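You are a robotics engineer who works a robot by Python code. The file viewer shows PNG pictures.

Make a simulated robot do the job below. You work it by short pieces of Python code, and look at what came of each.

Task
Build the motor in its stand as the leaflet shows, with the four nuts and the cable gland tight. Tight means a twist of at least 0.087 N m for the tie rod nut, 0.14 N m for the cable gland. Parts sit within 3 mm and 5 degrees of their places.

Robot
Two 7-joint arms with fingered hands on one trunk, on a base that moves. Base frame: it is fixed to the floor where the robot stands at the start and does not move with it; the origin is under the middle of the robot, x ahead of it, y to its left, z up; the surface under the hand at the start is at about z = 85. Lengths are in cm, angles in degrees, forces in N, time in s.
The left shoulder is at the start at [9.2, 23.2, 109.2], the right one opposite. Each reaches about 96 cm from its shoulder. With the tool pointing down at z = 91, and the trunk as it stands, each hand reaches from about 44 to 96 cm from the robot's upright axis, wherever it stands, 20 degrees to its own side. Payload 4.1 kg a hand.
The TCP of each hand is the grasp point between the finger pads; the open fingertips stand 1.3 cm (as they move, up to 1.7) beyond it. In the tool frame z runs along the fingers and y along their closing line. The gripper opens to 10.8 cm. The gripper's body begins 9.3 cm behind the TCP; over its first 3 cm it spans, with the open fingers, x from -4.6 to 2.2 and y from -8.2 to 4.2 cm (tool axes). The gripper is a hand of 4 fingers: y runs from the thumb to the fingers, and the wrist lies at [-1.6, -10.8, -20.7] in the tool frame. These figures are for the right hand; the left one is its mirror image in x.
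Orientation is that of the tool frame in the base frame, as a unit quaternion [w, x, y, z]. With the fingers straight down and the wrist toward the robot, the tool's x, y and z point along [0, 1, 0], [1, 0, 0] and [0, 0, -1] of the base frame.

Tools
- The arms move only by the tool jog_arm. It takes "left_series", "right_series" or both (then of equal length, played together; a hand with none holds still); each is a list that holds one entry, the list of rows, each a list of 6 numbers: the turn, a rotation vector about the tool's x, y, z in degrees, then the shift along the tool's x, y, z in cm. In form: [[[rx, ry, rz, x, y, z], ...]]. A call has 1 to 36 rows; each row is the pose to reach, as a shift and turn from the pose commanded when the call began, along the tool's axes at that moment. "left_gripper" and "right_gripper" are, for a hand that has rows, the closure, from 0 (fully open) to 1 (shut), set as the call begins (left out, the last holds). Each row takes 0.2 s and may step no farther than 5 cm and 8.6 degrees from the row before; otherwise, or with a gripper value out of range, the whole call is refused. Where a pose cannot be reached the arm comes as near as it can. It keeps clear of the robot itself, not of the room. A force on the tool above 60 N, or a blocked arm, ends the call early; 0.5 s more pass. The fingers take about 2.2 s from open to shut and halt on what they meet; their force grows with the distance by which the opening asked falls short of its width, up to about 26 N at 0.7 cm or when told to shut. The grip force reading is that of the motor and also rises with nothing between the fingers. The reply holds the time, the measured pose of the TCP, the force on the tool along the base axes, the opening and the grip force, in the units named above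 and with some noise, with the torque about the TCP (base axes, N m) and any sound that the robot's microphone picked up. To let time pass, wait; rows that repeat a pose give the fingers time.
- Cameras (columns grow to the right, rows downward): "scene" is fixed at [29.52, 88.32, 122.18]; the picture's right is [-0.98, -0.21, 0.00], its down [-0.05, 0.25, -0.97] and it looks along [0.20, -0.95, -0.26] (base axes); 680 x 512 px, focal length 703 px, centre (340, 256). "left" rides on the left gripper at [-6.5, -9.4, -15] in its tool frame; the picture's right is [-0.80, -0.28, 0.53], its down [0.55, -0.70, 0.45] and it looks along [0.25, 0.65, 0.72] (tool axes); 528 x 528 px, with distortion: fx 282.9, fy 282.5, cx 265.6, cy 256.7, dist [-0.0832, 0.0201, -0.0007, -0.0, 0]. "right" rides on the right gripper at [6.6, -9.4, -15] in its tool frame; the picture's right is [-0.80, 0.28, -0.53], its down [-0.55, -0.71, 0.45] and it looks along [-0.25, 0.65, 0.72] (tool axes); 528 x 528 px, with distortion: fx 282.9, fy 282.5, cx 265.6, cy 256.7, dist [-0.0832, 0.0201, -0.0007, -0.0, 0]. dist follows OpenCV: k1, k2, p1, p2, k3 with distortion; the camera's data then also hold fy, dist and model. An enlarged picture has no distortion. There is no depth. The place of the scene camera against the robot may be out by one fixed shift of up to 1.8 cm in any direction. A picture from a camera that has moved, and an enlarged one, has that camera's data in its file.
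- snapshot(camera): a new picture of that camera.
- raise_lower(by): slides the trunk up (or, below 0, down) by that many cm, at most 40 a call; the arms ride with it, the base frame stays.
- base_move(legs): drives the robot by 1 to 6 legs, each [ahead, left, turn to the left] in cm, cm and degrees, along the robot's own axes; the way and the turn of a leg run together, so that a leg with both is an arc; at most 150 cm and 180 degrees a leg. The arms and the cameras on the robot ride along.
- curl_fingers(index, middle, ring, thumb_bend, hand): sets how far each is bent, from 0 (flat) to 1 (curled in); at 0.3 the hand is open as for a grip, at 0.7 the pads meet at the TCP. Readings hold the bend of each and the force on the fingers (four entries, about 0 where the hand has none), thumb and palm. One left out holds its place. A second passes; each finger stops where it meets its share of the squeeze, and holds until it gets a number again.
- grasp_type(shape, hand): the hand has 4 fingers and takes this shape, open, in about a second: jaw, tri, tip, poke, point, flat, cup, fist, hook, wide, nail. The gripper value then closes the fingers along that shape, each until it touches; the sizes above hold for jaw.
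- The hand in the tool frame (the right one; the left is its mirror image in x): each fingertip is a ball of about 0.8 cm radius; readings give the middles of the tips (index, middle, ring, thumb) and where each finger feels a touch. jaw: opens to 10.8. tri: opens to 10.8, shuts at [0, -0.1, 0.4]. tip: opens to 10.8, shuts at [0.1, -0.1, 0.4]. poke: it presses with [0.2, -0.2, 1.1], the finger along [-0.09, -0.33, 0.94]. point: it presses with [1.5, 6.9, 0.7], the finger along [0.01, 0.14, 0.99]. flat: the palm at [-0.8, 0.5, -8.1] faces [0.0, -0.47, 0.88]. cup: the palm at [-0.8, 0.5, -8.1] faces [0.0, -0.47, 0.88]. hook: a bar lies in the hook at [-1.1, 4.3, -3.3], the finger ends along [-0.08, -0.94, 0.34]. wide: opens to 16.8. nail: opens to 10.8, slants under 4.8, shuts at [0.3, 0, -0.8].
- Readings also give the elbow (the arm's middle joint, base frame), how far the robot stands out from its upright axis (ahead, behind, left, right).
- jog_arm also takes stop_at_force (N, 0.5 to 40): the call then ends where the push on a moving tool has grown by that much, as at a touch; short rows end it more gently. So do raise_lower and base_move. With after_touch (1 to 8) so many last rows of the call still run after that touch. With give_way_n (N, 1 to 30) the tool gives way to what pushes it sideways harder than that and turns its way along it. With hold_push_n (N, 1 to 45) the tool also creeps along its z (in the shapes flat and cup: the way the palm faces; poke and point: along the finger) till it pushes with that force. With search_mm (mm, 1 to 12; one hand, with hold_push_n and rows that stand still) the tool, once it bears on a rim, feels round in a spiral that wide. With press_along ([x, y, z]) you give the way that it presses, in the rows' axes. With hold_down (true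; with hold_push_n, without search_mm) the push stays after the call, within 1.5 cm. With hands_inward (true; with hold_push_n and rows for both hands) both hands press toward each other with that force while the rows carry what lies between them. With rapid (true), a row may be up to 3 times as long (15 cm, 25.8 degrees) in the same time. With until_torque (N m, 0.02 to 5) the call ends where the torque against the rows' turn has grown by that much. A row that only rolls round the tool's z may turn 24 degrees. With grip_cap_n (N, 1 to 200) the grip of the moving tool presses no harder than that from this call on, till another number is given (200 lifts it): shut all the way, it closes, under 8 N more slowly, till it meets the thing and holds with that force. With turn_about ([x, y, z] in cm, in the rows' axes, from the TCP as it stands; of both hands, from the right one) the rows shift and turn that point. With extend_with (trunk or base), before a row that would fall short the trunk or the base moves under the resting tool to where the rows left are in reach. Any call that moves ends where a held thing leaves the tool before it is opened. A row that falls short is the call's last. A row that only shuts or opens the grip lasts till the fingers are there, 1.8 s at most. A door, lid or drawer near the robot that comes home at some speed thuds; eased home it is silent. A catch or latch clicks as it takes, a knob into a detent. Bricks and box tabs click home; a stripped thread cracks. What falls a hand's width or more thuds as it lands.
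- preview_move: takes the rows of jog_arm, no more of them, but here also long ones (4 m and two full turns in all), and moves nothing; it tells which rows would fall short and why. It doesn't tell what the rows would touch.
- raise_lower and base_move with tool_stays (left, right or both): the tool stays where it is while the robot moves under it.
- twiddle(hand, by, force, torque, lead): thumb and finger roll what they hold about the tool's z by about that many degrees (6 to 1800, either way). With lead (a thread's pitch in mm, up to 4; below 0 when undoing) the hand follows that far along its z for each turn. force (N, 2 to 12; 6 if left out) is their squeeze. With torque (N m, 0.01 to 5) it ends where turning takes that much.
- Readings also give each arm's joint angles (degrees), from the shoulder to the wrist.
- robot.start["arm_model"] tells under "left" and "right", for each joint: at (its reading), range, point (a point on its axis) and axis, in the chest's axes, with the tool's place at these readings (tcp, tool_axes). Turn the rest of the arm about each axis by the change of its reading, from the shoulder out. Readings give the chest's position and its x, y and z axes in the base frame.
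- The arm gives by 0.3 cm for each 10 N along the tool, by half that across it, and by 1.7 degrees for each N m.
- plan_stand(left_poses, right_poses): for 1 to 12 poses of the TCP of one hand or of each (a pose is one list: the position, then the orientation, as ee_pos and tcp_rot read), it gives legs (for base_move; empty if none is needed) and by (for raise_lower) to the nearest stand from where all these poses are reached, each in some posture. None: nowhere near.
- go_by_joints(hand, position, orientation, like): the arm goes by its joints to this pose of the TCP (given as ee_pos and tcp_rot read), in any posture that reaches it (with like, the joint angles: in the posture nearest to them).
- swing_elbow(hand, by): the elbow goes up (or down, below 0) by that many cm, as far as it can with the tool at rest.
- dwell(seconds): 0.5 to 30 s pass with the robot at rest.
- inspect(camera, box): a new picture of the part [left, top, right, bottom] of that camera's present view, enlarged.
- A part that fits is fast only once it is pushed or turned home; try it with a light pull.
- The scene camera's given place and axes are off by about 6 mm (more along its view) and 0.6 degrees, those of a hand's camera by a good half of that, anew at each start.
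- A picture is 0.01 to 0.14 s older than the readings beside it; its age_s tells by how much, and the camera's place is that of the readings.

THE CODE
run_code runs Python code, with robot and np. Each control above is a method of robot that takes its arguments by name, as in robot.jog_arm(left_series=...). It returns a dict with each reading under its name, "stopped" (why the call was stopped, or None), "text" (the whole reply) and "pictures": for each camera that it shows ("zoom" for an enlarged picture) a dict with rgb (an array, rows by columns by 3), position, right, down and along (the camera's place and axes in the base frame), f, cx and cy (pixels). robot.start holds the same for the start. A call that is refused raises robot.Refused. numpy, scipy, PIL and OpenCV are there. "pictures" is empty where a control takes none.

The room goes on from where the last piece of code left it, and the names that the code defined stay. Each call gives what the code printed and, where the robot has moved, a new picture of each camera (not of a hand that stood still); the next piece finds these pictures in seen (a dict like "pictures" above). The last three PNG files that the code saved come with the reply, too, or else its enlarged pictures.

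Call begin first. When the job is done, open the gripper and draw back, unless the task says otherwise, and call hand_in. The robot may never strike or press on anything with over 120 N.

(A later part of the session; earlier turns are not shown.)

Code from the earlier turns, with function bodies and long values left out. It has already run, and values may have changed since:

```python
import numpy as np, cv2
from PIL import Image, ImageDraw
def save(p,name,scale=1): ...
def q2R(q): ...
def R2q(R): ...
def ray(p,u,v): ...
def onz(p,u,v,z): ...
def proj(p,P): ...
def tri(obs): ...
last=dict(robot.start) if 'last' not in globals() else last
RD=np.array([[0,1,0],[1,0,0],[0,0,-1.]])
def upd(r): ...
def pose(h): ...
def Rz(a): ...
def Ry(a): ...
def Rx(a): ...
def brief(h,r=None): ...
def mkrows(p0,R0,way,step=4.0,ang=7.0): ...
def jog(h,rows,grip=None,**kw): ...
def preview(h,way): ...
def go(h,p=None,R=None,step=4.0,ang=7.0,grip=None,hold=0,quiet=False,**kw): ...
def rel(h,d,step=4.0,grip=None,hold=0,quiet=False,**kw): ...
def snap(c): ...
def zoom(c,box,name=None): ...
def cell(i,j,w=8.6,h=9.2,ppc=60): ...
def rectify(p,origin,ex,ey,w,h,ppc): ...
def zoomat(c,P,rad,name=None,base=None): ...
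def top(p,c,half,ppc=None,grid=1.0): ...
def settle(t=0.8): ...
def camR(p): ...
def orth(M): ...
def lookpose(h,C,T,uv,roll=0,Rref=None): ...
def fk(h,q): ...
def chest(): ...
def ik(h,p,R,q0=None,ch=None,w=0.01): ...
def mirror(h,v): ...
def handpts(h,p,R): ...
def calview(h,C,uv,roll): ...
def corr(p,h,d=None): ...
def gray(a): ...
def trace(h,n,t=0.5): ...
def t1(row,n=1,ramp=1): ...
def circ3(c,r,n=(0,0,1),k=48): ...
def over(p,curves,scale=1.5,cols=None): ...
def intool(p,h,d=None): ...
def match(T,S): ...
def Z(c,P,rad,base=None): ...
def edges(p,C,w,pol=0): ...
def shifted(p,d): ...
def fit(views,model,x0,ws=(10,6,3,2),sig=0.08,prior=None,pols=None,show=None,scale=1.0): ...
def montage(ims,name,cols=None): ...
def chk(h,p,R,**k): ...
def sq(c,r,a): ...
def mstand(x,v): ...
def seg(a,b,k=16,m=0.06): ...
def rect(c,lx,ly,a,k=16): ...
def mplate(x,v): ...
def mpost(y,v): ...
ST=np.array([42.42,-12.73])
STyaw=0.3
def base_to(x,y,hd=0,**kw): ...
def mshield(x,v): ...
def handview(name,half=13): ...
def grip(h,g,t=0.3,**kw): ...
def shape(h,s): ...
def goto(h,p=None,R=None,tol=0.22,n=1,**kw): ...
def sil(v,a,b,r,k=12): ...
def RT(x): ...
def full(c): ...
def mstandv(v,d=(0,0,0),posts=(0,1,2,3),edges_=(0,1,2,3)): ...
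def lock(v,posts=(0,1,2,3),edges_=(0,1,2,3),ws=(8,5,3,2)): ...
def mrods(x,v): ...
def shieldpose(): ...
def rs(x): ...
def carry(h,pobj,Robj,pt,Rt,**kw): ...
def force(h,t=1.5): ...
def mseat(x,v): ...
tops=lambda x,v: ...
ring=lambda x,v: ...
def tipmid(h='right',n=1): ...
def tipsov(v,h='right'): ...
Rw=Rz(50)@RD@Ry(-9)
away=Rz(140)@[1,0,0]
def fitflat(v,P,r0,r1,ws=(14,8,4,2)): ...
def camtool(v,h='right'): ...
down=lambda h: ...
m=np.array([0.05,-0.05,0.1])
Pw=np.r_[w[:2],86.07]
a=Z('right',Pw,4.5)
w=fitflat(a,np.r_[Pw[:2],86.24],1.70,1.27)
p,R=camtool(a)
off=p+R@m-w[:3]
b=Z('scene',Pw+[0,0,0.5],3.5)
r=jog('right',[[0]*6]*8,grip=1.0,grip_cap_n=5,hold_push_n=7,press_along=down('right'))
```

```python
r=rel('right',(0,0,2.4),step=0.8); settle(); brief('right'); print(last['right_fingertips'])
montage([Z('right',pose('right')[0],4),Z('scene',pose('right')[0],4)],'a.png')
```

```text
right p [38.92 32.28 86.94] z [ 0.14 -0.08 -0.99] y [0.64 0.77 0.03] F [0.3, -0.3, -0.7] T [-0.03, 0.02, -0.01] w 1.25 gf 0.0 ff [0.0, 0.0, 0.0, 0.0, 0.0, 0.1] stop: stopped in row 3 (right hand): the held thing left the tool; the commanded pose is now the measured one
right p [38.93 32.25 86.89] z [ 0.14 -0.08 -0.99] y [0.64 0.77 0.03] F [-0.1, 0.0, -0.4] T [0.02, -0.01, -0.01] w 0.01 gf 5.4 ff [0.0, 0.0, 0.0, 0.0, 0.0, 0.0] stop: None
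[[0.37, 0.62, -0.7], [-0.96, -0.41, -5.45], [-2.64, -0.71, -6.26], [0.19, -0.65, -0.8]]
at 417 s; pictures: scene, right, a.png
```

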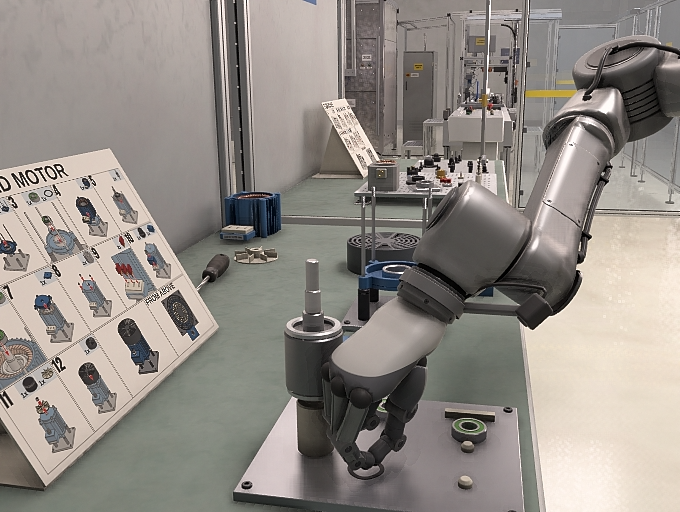

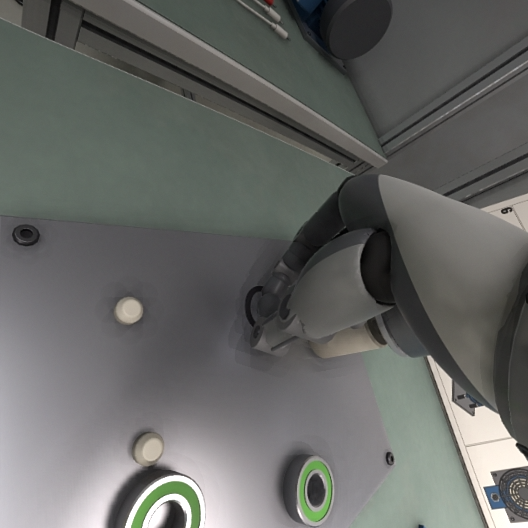

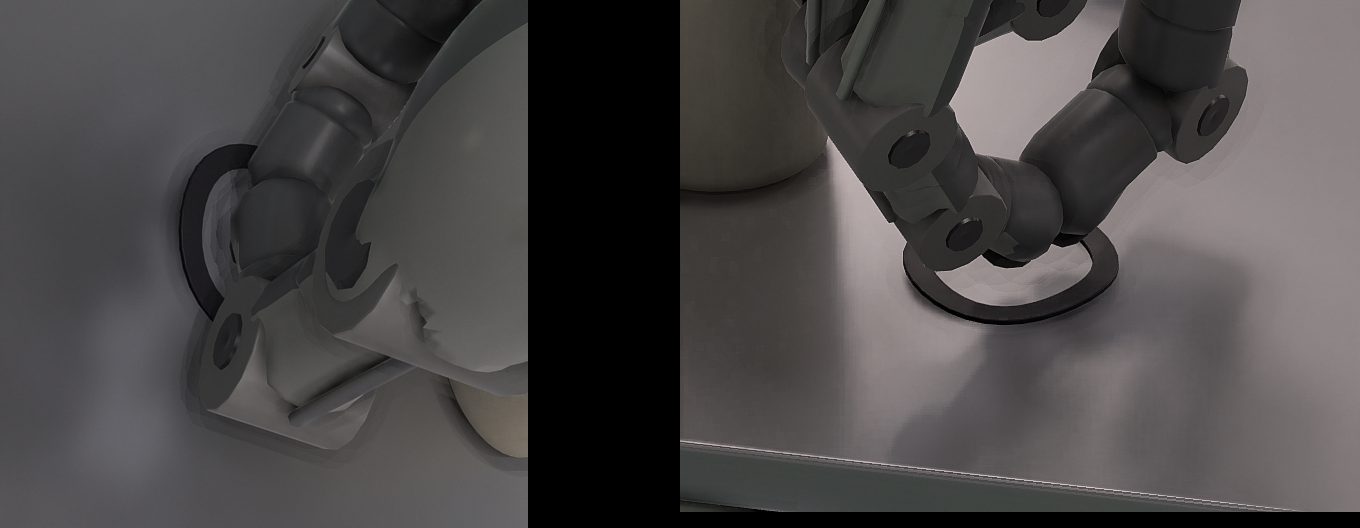

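```python
rel('right',(0,0,1.5),step=0.5,quiet=True)
go('right',Pw+[0,0,4]+2.5*away,step=1,quiet=True,stop_at_force=4)
go('right',Pw+[0,0,26]+3*away,step=2,quiet=True,stop_at_force=4)
def nailview(half=3.6):
    p,R=pose('right'); z=Z('scene',p,half)
    d=p-z['position']; e1=R[:,0] if abs(R[:,0]@d)<abs(R[:,1]@d) else R[:,1]; e2=R[:,2]; ppc=110
    im=Image.fromarray(rectify(z,p-e1*half-e2*3,e1,e2,2*half,5,ppc)); dr=ImageDraw.Draw(im)
    for a in np.arange(-3,3.1,0.5):
        for b in np.arange(-2.5,2,0.5): u,v=(a+half)*ppc,(b+3)*ppc; dr.ellipse([u-1,v-1,u+1,v+1],fill=(255,255,0) if a and b else (255,0,0))
    return np.array(im)
p=np.array([39,40,122.2]); az=np.degrees(np.arctan2(88.3-p[1],29.5-p[0]))
p[2]=118; el=np.degrees(np.arctan2(122.2-118,49))
R=Rz(az-90)@Rx(el)@RD; chk('right',p,R); go('right',p,R,quiet=True); settle()
ims=[]
for g in [0.585,0.735,0.9]:
    grip('right',g); ims.append(nailview())
grip('right',0.735)
R=Rz(az)@Ry(-el)@RD
if chk('right',p,R): go('right',p,R,quiet=True); settle(); ims.append(nailview())
montage(ims,'a.png',2)
```

```text
chk [ 39.  40. 118.] q [103.  52. -82. 111.  74. -67.  79.] e0.00 m33 minz 116.8 elbow [ 15.   3. 138.]
grip 0.585 w 4.36 gf 0.0 ff [0.1, 0.0, 0.0, 0.1, 0.0, 0.1] tips [[0.07, 2.97, -0.77], [-0.84, -0.4, -5.06], [-2.74, -0.84, -6.04], [-0.13, -3.16, -0.91]] F [0.3, 0.1, -0.5]
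grip 0.735 w 2.82 gf 0.0 ff [0.0, 0.1, 0.0, 0.0, 0.0, 0.1] tips [[0.16, 2.2, -0.74], [-0.87, -0.34, -5.1], [-2.72, -0.79, -6.04], [-0.03, -2.29, -0.91]] F [0.2, -0.1, 0.4]
grip 0.9 w 1.09 gf 0.1 ff [0.0, 0.0, 0.0, 0.0, 0.0, 0.1] tips [[0.26, 1.32, -0.66], [-0.87, -0.34, -5.1], [-2.72, -0.79, -6.04], [0.17, -1.43, -0.93]] F [0.2, 1.0, -1.0]
grip 0.735 w 2.78 gf 0.0 ff [0.0, 0.0, 0.0, 0.0, 0.0, 0.0] tips [[0.2, 2.19, -0.68], [-0.87, -0.34, -5.1], [-2.72, -0.79, -6.04], [0.01, -2.33, -0.93]] F [-0.4, 0.0, 0.2]
chk [ 39.  40. 118.] q [ 87.  41. -52.  80. 119. -80. -41.] e0.00 m35 minz 116.2 elbow [ 18.   6. 128.]
at 444 s; pictures: scene, right, a.png
```

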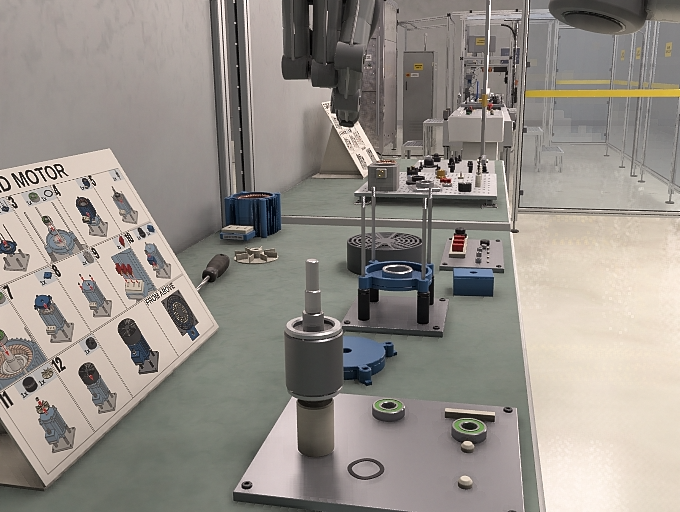

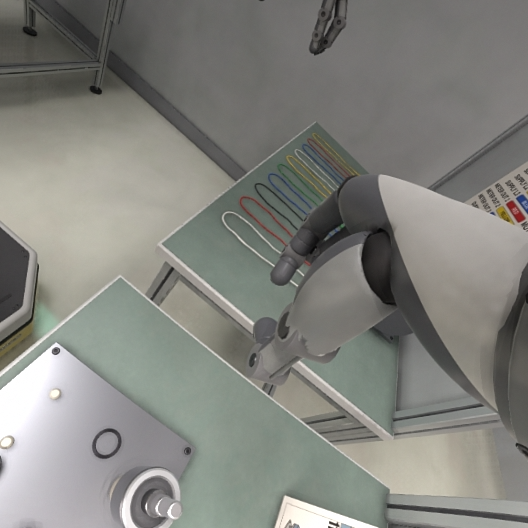

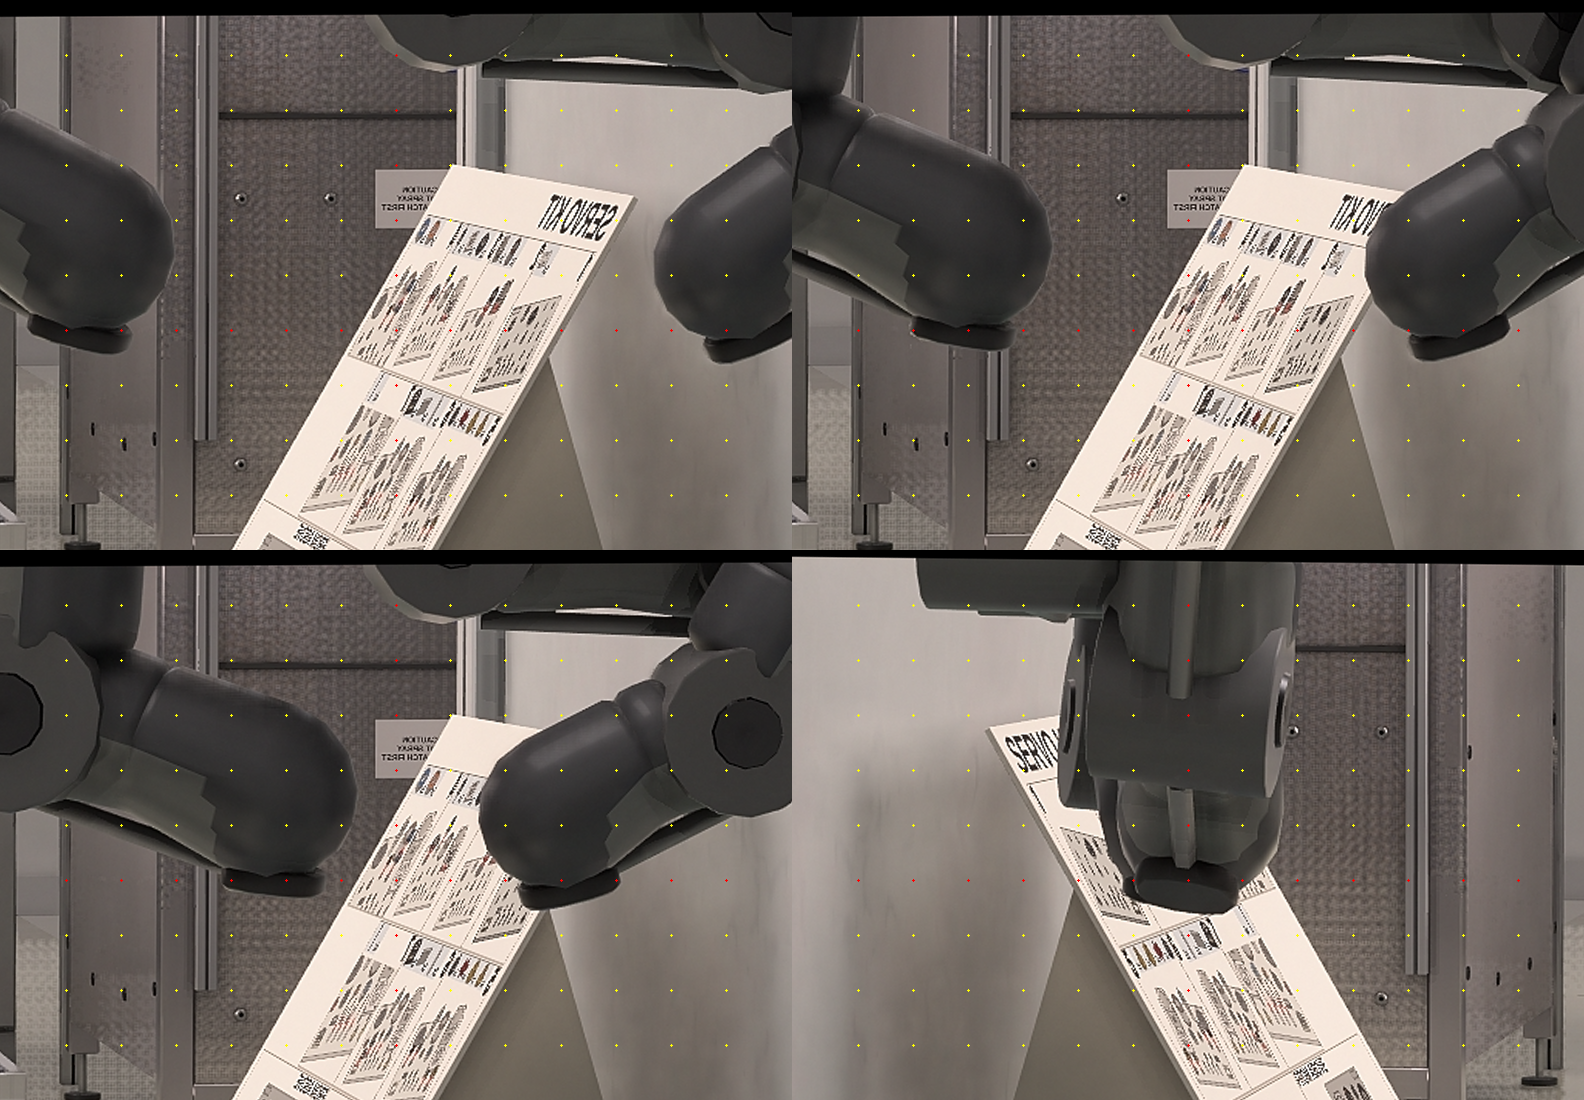

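```python
grip('right',0.85)
go('right',Pw+[0,0,26]+3*away,Rw,quiet=True); settle()
a=Z('right',Pw,4.5); w=fitflat(a,np.r_[Pw[:2],86.24],1.70,1.27,ws=(20,10,4,2)); print(w)
Pw=np.r_[w[:2],86.07]; Rw2=Rw@Rx(-1.2); m=np.array([0.15,-0.05,0.15])
go('right',Pw+[0,0,3]+3*away,Rw2,step=1.0,stop_at_force=3,quiet=True)
goto('right',Pw-Rw2@m+[0,0,0.8],Rw2,step=0.4,stop_at_force=3)
r=jog('right',[[0]*6]*10,hold_push_n=3,press_along=down('right')); brief('right')
p0,R0=pose('right'); tgt=np.array([35.4,32.4,p0[2]])
r=jog('right',mkrows(p0,R0,[(tgt,R0)],0.25),hold_push_n=3,press_along=down('right')); brief('right')
rel('right',(0,0,1.5),step=0.3); settle()
montage([Z('right',pose('right')[0],5),Z('scene',pose('right')[0],5)],'a.png')
```

```text
grip 0.85 w 1.71 gf 0.0 ff [0.1, 0.0, 0.0, 0.1, 0.1, 0.0] tips [[0.2, 1.61, -0.82], [-0.89, -0.41, -5.12], [-2.76, -0.74, -6.02], [0.08, -1.64, -0.9]] F [0.1, -1.2, -0.6]
[39.07 32.12 86.24  1.71  1.28]
right at [39.27 32.16 87.06] err [0.07 0.08 0.02] ang 0.39 F [-0.1, 0.1, -0.1] w 1.72 stop None
right p [39.28 32.15 86.28] z [ 0.14 -0.09 -0.99] y [0.64 0.77 0.02] F [0.0, 1.0, 3.2] T [0.04, -0.01, 0.01] w 1.66 gf 0.0 ff [3.8, 0.0, 0.0, 0.0, 0.1, 0.1] stop: None
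right p [35.42 32.32 86.26] z [ 0.13 -0.09 -0.99] y [0.64 0.77 0.02] F [0.7, 0.9, 4.7] T [0.09, -0.02, -0.03] w 1.65 gf 0.1 ff [4.4, 0.0, 0.0, 0.1, 0.1, 0.0] stop: None
right p [35.4  32.21 87.62] z [ 0.13 -0.09 -0.99] y [0.64 0.77 0.02] F [0.2, -0.3, -0.4] T [-0.03, -0.01, 0.03] w 1.67 gf 0.1 ff [0.0, 0.0, 0.0, 0.1, 0.1, 0.1] stop: None
at 470 s; pictures: scene, right, a.png
```

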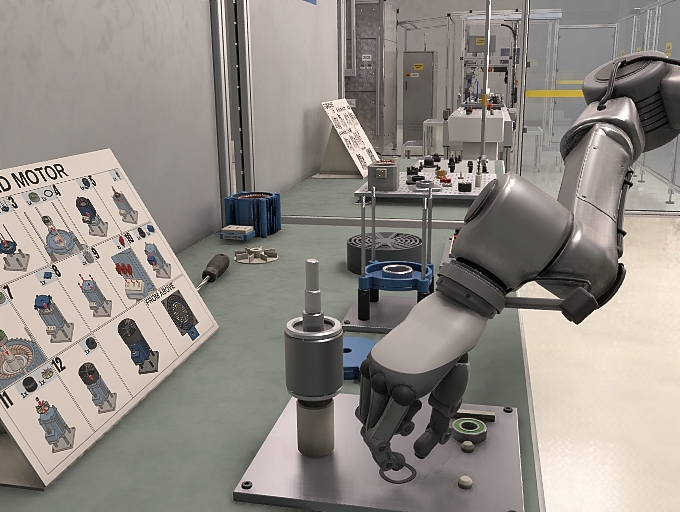

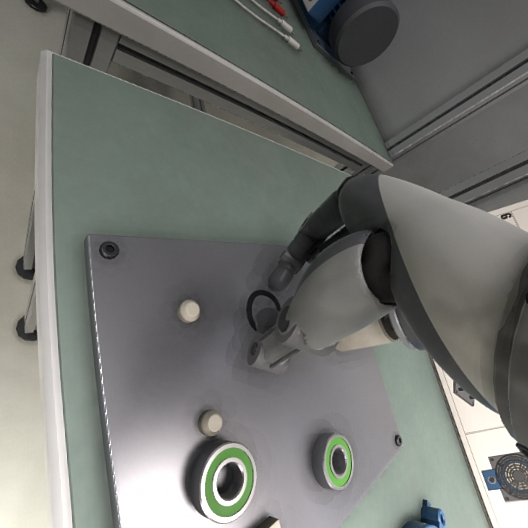

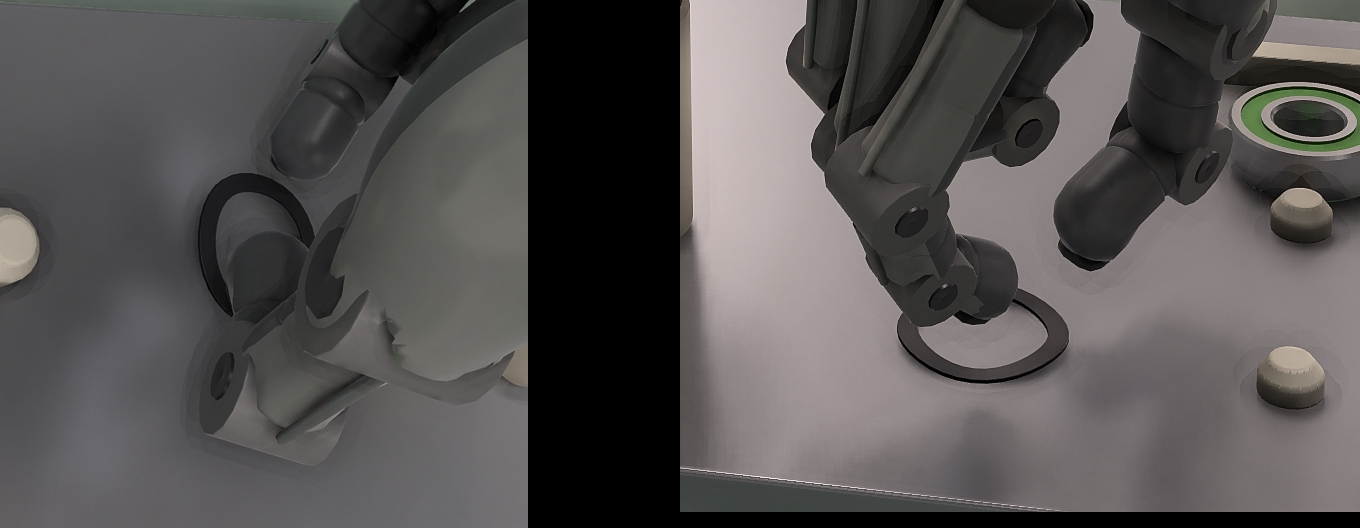

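```python
def ringfit(v,P,r0=1.705,r1=1.275,ws=(12,6,3,2)):
    def md(x,vv): return [circ3([x[0],x[1],P[2]],r0),circ3([x[0],x[1],P[2]],r1)]
    return np.r_[fit([v],md,P[:2],ws=ws,sig=0.001,pols=[1,-1]),P[2]]
rel('right',(0,0,2),quiet=True); grip('right',0.64)
Rw3=Rz(60)@RD@Ry(2)@Rx(-1.3); m=np.array([0.1,-0.03,0.2])
go('right',(37.5,30,92),Rw3,step=1,ang=4,quiet=True); settle()
a=Z('right',(35.7,32.3,86.2),4.5); w=ringfit(a,np.array([35.7,32.3,86.24]),ws=(25,12,6,3)); print(w)
Pw=np.r_[w[:2],86.07]
goto('right',Pw-Rw3@m+[0,0,0.8],Rw3,step=0.6,stop_at_force=3)
a2=Z('right',Pw,4.5); w=ringfit(a2,w); p,R=camtool(a2); off=p+R@m-w; print('off',off,w)
r=rel('right',(-off[0],-off[1],-0.4),step=0.1,stop_at_force=3,quiet=True)
r=jog('right',[[0]*6]*12,hold_push_n=5,press_along=down('right')); brief('right'); print(r['right_fingertips'])
b=Z('scene',Pw+[0,0,0.5],3.5)
r=jog('right',[[0]*6]*8,grip=1.0,grip_cap_n=5,hold_push_n=5,press_along=down('right')); brief('right'); print(r['right_fingertips'])
montage([over(a2,[circ3(w,1.705)],1),b,Z('scene',Pw+[0,0,0.5],3.5)],'a.png')
```

```text
grip 0.64 w 3.82 gf 0.0 ff [0.1, 0.1, 0.0, 0.1, 0.1, 0.1] tips [[0.1, 2.75, -0.7], [-0.89, -0.41, -5.12], [-2.76, -0.74, -6.02], [-0.07, -2.76, -0.87]] F [0.2, -0.4, -0.2]
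[36.06 32.12 86.24]
right at [36.16 32.32 87.14] err [-0.    0.23  0.07] ang 0.38 F [-0.1, -0.1, 0.3] w 3.88 stop None
off [0.07 0.39 0.55] [35.85 31.93 86.24]
right p [36.11 31.73 86.12] z [-0.02  0.04 -1.  ] y [0.5  0.86 0.02] F [-1.2, 0.4, 5.5] T [-0.11, 0.09, -0.03] w 3.8 gf 0.0 ff [0.1, 0.0, 0.0, 0.0, 5.7, 0.0] stop: None
[[0.11, 2.63, -0.72], [-0.89, -0.41, -5.12], [-2.76, -0.74, -6.02], [-0.07, -2.76, -0.87]]
right p [35.97 31.79 86.08] z [-0.02  0.04 -1.  ] y [0.5  0.86 0.02] F [-1.1, -0.8, 4.9] T [-0.03, -0.01, 0.01] w 2.7 gf 4.7 ff [6.4, 0.0, 0.0, 0.1, 7.1, 0.0] stop: None
[[0.25, 2.02, -0.79], [-0.87, -0.29, -6.11], [-2.71, -0.61, -6.93], [-0.01, -2.23, -0.87]]
at 485 s; pictures: scene, right, a.png
```

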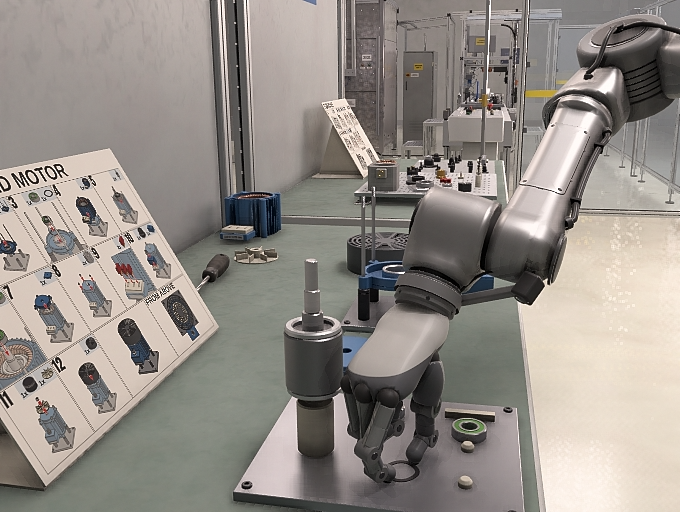

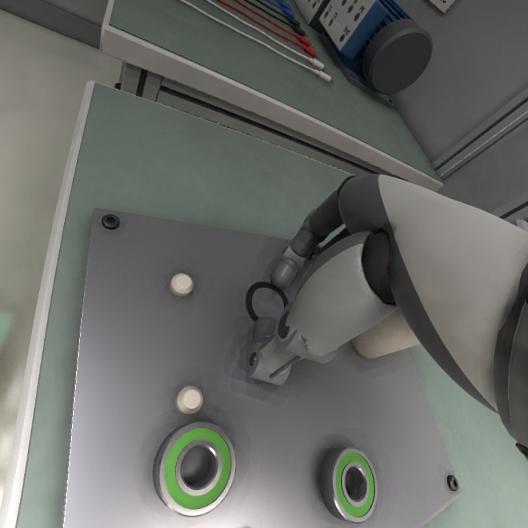

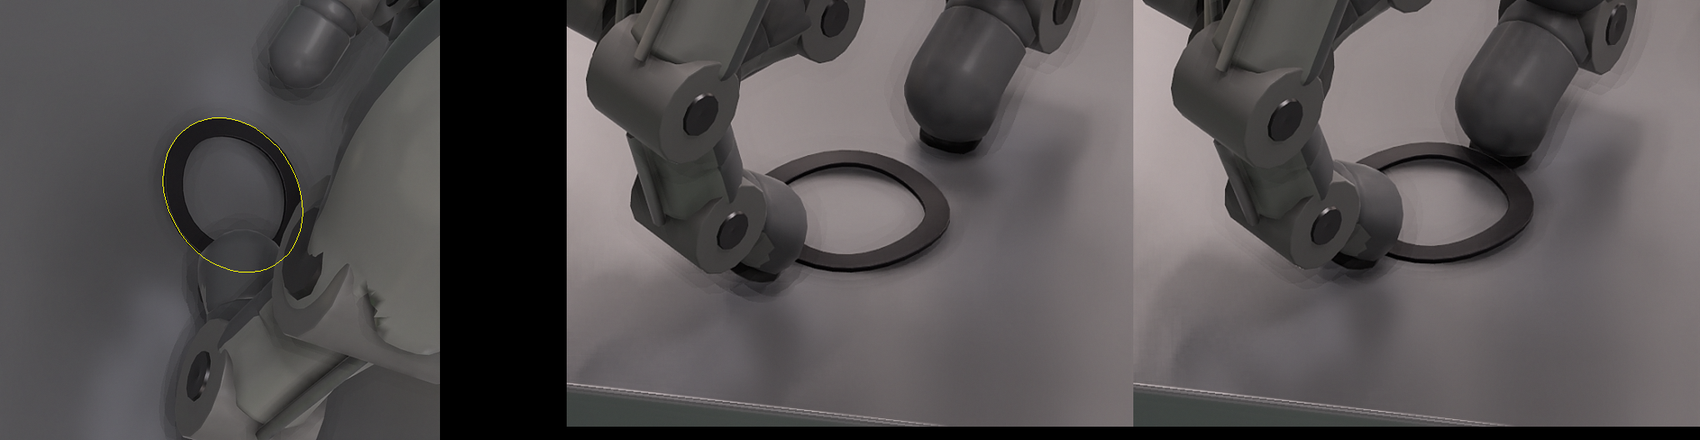

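```python
r=rel('right',(0,0,0.6),step=0.1); 
if not r['stopped']: r=rel('right',(0,0,2.4),step=0.4)
settle(); brief('right'); print(last['right_fingertips'])
montage([Z('right',pose('right')[0],4),Z('scene',pose('right')[0],4)],'a.png')
```

```text
right p [36.03 31.84 86.38] z [-0.02  0.04 -1.  ] y [0.5  0.86 0.02] F [-0.3, 0.5, -1.4] T [0.01, -0.03, -0.03] w 2.7 gf 2.9 ff [2.7, 0.1, 0.0, 0.0, 2.6, 0.0] stop: None
right p [36.01 31.72 88.79] z [-0.02  0.04 -1.  ] y [0.5  0.86 0.02] F [-0.9, 0.8, 0.5] T [0.01, -0.01, 0.01] w 2.61 gf 3.3 ff [2.6, 0.0, 0.1, 0.0, 2.4, 0.0] stop: None
right p [36.03 31.72 88.79] z [-0.02  0.04 -1.  ] y [0.5  0.86 0.02] F [-1.0, 0.6, 0.5] T [-0.01, 0.02, -0.03] w 2.63 gf 2.8 ff [2.6, 0.0, 0.0, 0.0, 2.4, 0.0] stop: None
[[0.25, 2.02, -0.79], [-0.84, -0.41, -5.8], [-2.66, -0.71, -6.6], [-0.01, -2.23, -0.87]]
at 489 s; pictures: scene, right, a.png
```

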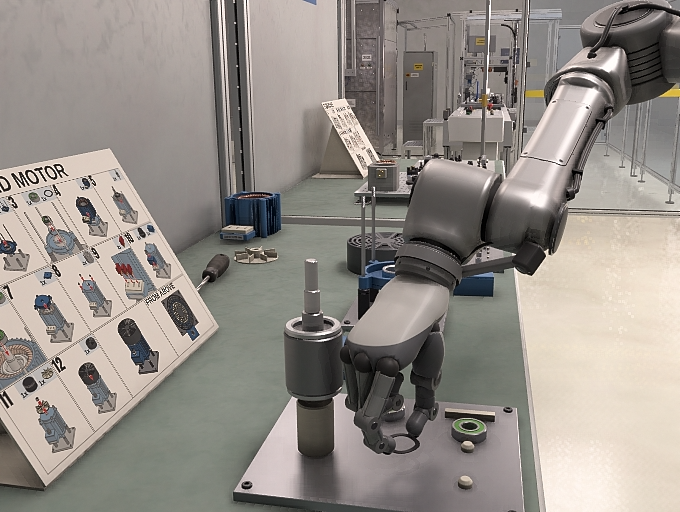

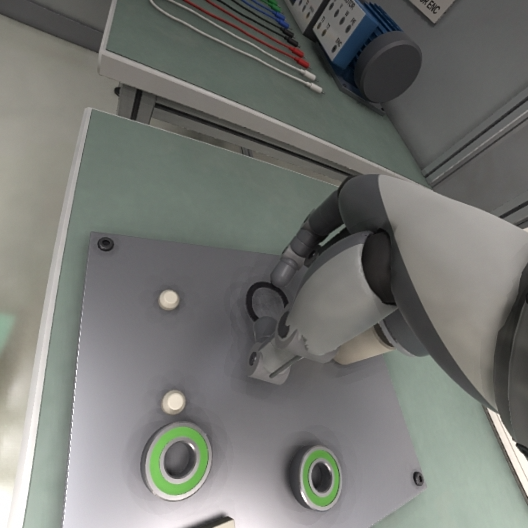

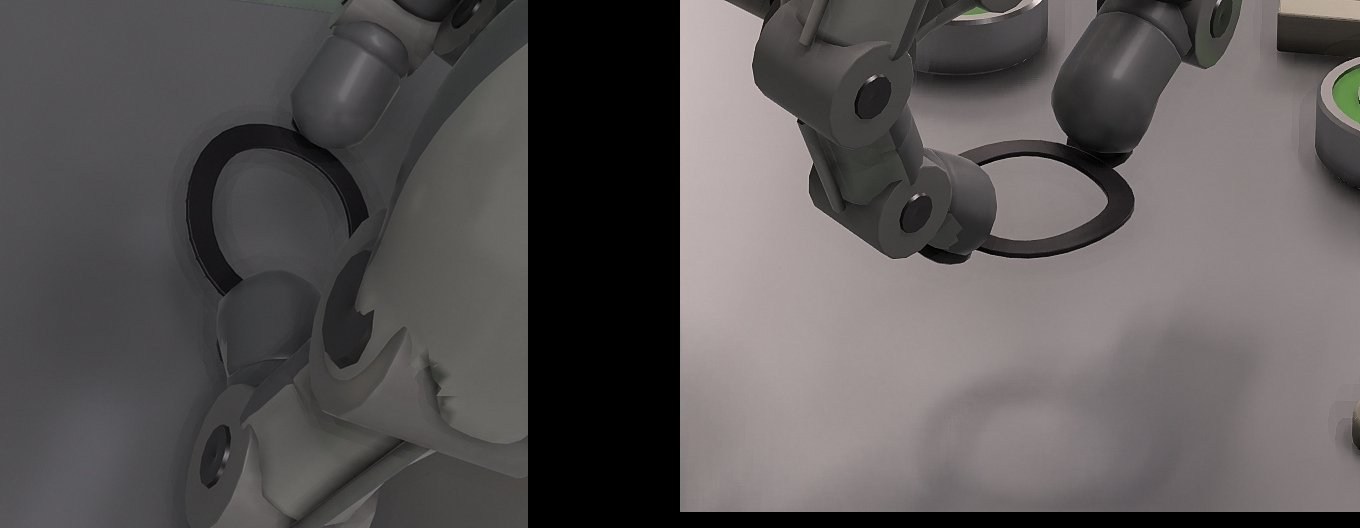

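```python
r=go('right',(34.5,31,112),step=1.2,quiet=True); print(r['stopped'])
Ri=Rz(STyaw-2.5)@RD@Ry(-8)@Rx(-1.3)
r=go('right',(36,30,112),Ri,step=1,ang=3,quiet=True); print(r['stopped'])
base_to(-22,-3)
goto('right',np.r_[ST,107.5],Ri,step=1.5); print(last['right_grip_force'])
def ring3(x,v,rs=(1.705,1.275)):
    R=RT([x[3],x[4],0]); return [x[:3]+circ3([0,0,0],r)@R.T for r in rs]
p,R=pose('right'); a=Z('right',p,3.5); b=Z('scene',p,3.5)
x=fit([a,b],ring3,np.r_[p+R@[0.35,-0.1,0.05],-10,0],ws=(20,10,5,3,2),prior=[1,1,1,10,10],sig=0.06); pc,Rc=camtool(shifted(a,fit.shifts[0])); print(x,fit.shifts,'in tool',Rc.T@(x[:3]-pc), Rc.T@RT([x[3],x[4],0])[:,2])
montage([over(shifted(v,d),ring3(x,v),1.2) for v,d in zip((a,b),fit.shifts)],'a.png')
```

```text
None
None
base [-21.6, -3.08, 0.8] None
right at [ 42.36 -12.84 107.39] err [-0.06 -0.11 -0.11] ang 0.37 F [-0.1, -0.7, -0.7] w 2.65 stop None
3.2
[ 42.36 -12.32 107.36  -6.88   0.28] [[ 0.08  0.    0.04]
 [-0.08 -0.   -0.04]] in tool [ 0.55 -0.26  0.04] [-0.02  0.02 -1.  ]
at 505 s; pictures: scene, right, left, a.png
```

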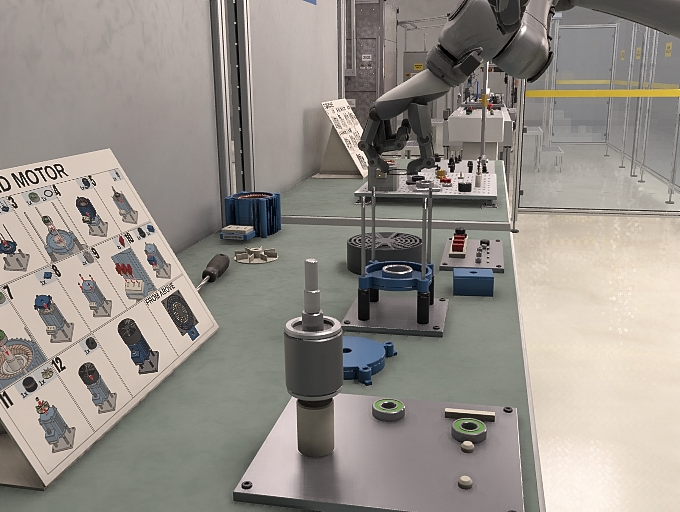

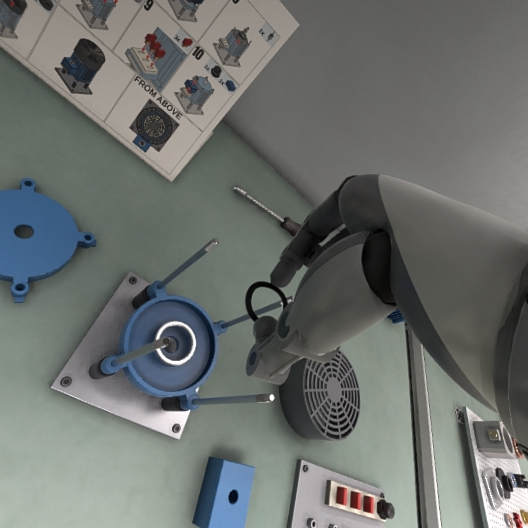

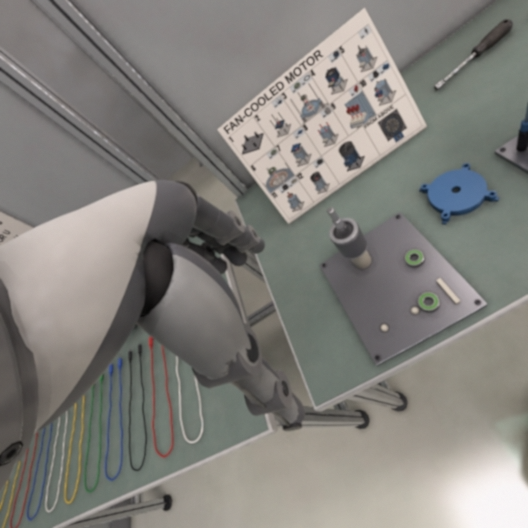

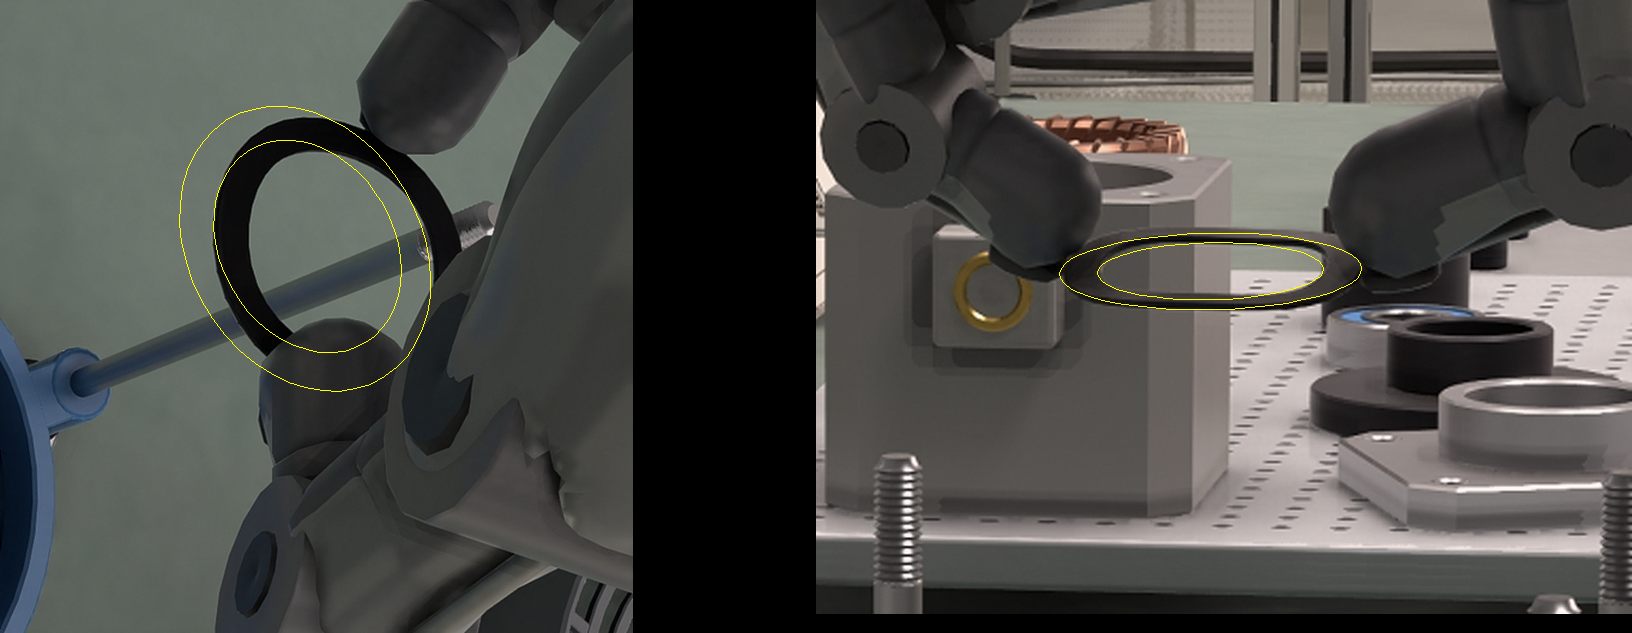

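```python
def heldfit(v,model,x0,**kw):
    q=intool(v,v['cam']); q.pop('_f',None); kw.setdefault('sig',0.001); return fit([q],model,x0,**kw),q
xw,q=heldfit(a,ring3,[0.13,-0.1,0.0,0,0],ws=(12,6,3,2),prior=[1,1,0.03,10,10],pols=[1,-1]); print('washer in tool',xw)
Ri=Rz(STyaw+2.5)@RD@Ry(-9)@Rx(-1.3)
Pi=np.r_[ST,92.85]-Ri@xw[:3]
goto('right',Pi+[0,0,14.5],Ri,tol=0.15)
r=go('right',Pi+[0,0,7],Ri,step=0.4,stop_at_force=2.5); settle()
if not r['stopped']: r=go('right',Pi+[0,0,1.2],Ri,step=0.3,stop_at_force=2.5); settle()
a=Z('right',np.r_[ST,93.2],4); b=Z('scene',np.r_[ST,93.5],4)
montage([over(q,ring3(xw,q),1),over(a,[circ3(np.r_[ST,92.72],2.2)],1),b],'a.png')
```

```text
washer in tool [ 0.13 -0.17 -0.   -0.09 -1.09]
right at [ 42.53 -12.97 107.34] err [-0.06 -0.12 -0.03] ang 0.47 F [-0.3, -0.5, -0.1] w 2.61 stop None
right p [ 42.52 -12.54  99.79] z [ 0.03 -0.16 -0.99] y [1.   0.05 0.02] F [0.3, -0.4, -0.1] T [-0.02, 0.04, -0.02] w 2.68 gf 2.8 ff [2.5, 0.1, 0.0, 0.1, 2.5, 0.0] stop: None
right p [ 42.74 -13.02  94.18] z [ 0.03 -0.16 -0.99] y [1.   0.06 0.02] F [-0.1, 0.1, -0.5] T [-0.01, 0.04, -0.04] w 2.65 gf 3.2 ff [2.5, 0.1, 0.0, 0.0, 2.4, 0.1] stop: None
at 518 s; pictures: scene, right, a.png
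```

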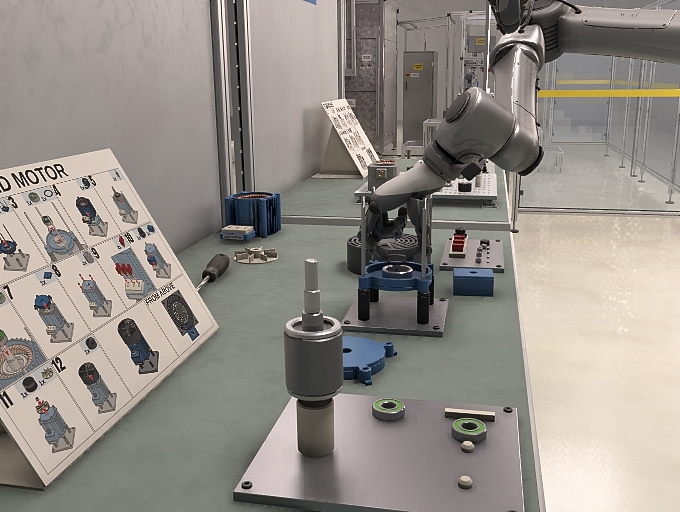

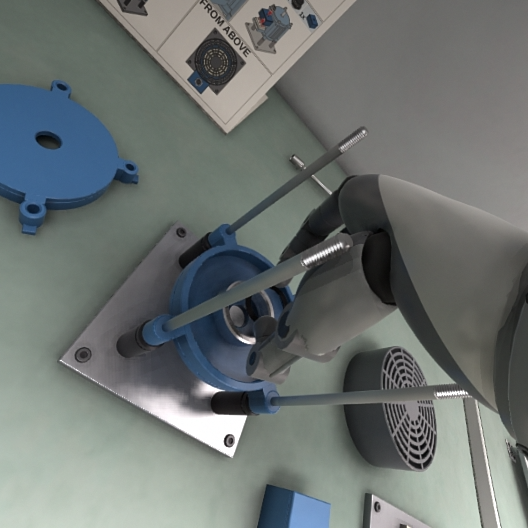

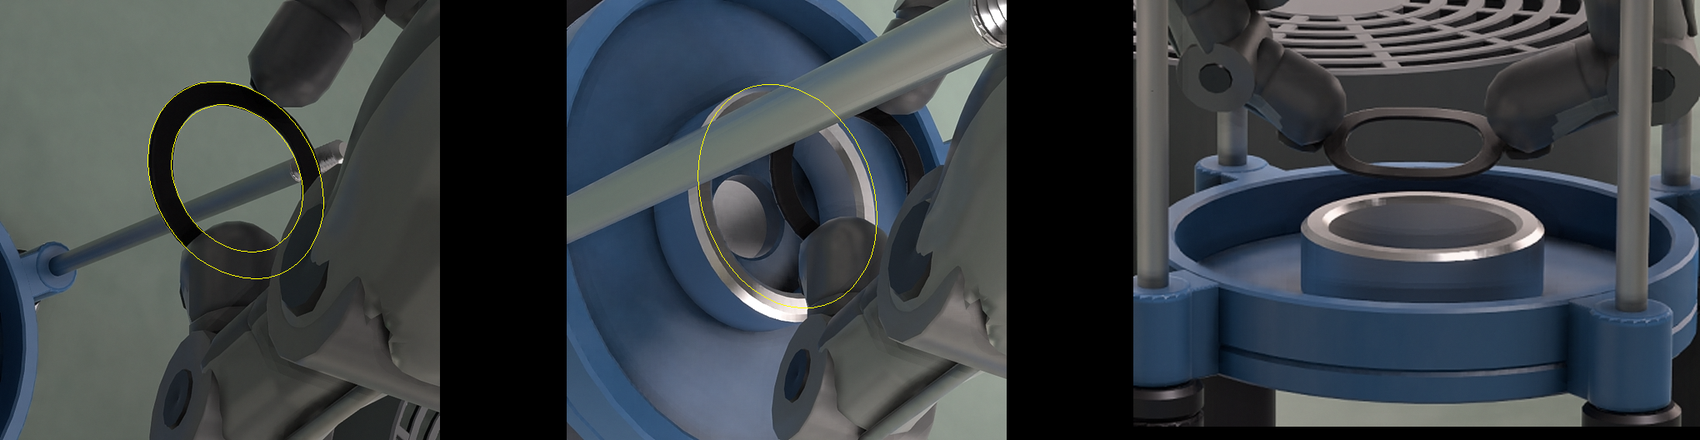

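```python
def mshv(v):
    P=sq(np.r_[ST,92.72],6.14,STyaw); out=[]
    for k,a_,b_ in [(0,1,9.8),(1,1,9.8),(2,1,9.5)]: out+=sil(v,P[k]+[0,0,a_],P[k]+[0,0,b_],0.3)
    out.append(circ3(np.r_[ST,92.72],4.69)); out+=mstandv(v,posts=(),edges_=(0,1))
    return out
def lock2(v,model,ws=(8,5,3,2),sig=0.15):
    fit([v],lambda x,vv:model(vv),[0.],ws=ws,sig=sig); d=fit.shifts[0].copy(); print('lock',d); return shifted(v,d)
def washer_off():
    v=lock2(Z('right',np.r_[ST,93.2]+[-1,1,1],11),mshv); p,R=camtool(v); wv=p+R@xw[:3]
    b=Z('scene',np.r_[ST,93.2],4); print('tcp',p,'read',pose('right')[0],'washer',wv,'off',wv-np.r_[ST,92.72])
    Rr=R@RT([xw[3],xw[4],0]); c=wv+circ3([0,0,0],1.705)@Rr.T
    montage([over(v,mshv(v)+[c],1.2),over(b,[c,circ3(np.r_[ST,92.72],2.1)],1.2)],'a.png'); return wv-np.r_[ST,92.72]
off=washer_off()
```

```text
lock [ 0.2  -0.04  0.14]
tcp [ 42.82 -13.08  94.39] read [ 42.75 -13.02  94.21] washer [ 42.65 -12.96  94.37] off [ 0.23 -0.23  1.65]
at 518 s; pictures: a.png
```

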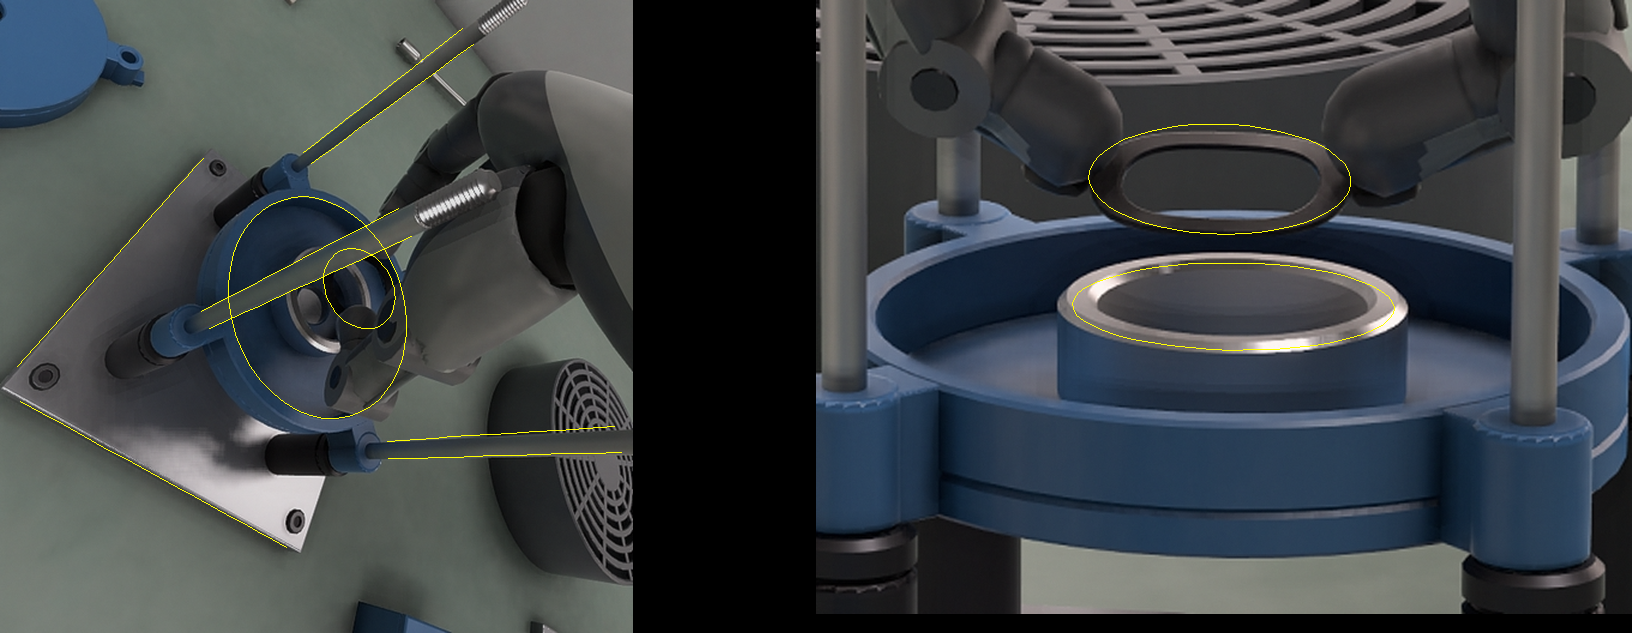

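```python
rel('right',(-off[0],-off[1],-1.15),step=0.12,stop_at_force=2.5); settle()
off=washer_off()
```

```text
right p [ 42.43 -12.83  93.05] z [ 0.03 -0.16 -0.99] y [1.   0.05 0.02] F [0.0, -0.2, -0.7] T [0.0, 0.0, 0.0] w 2.63 gf 2.9 ff [2.5, 0.1, 0.0, 0.0, 2.5, 0.1] stop: None
lock [ 0.17 -0.06  0.19]
tcp [ 42.63 -12.87  93.24] read [ 42.43 -12.82  93.06] washer [ 42.45 -12.75  93.22] off [ 0.03 -0.02  0.5 ]
at 521 s; pictures: scene, right, a.png
```

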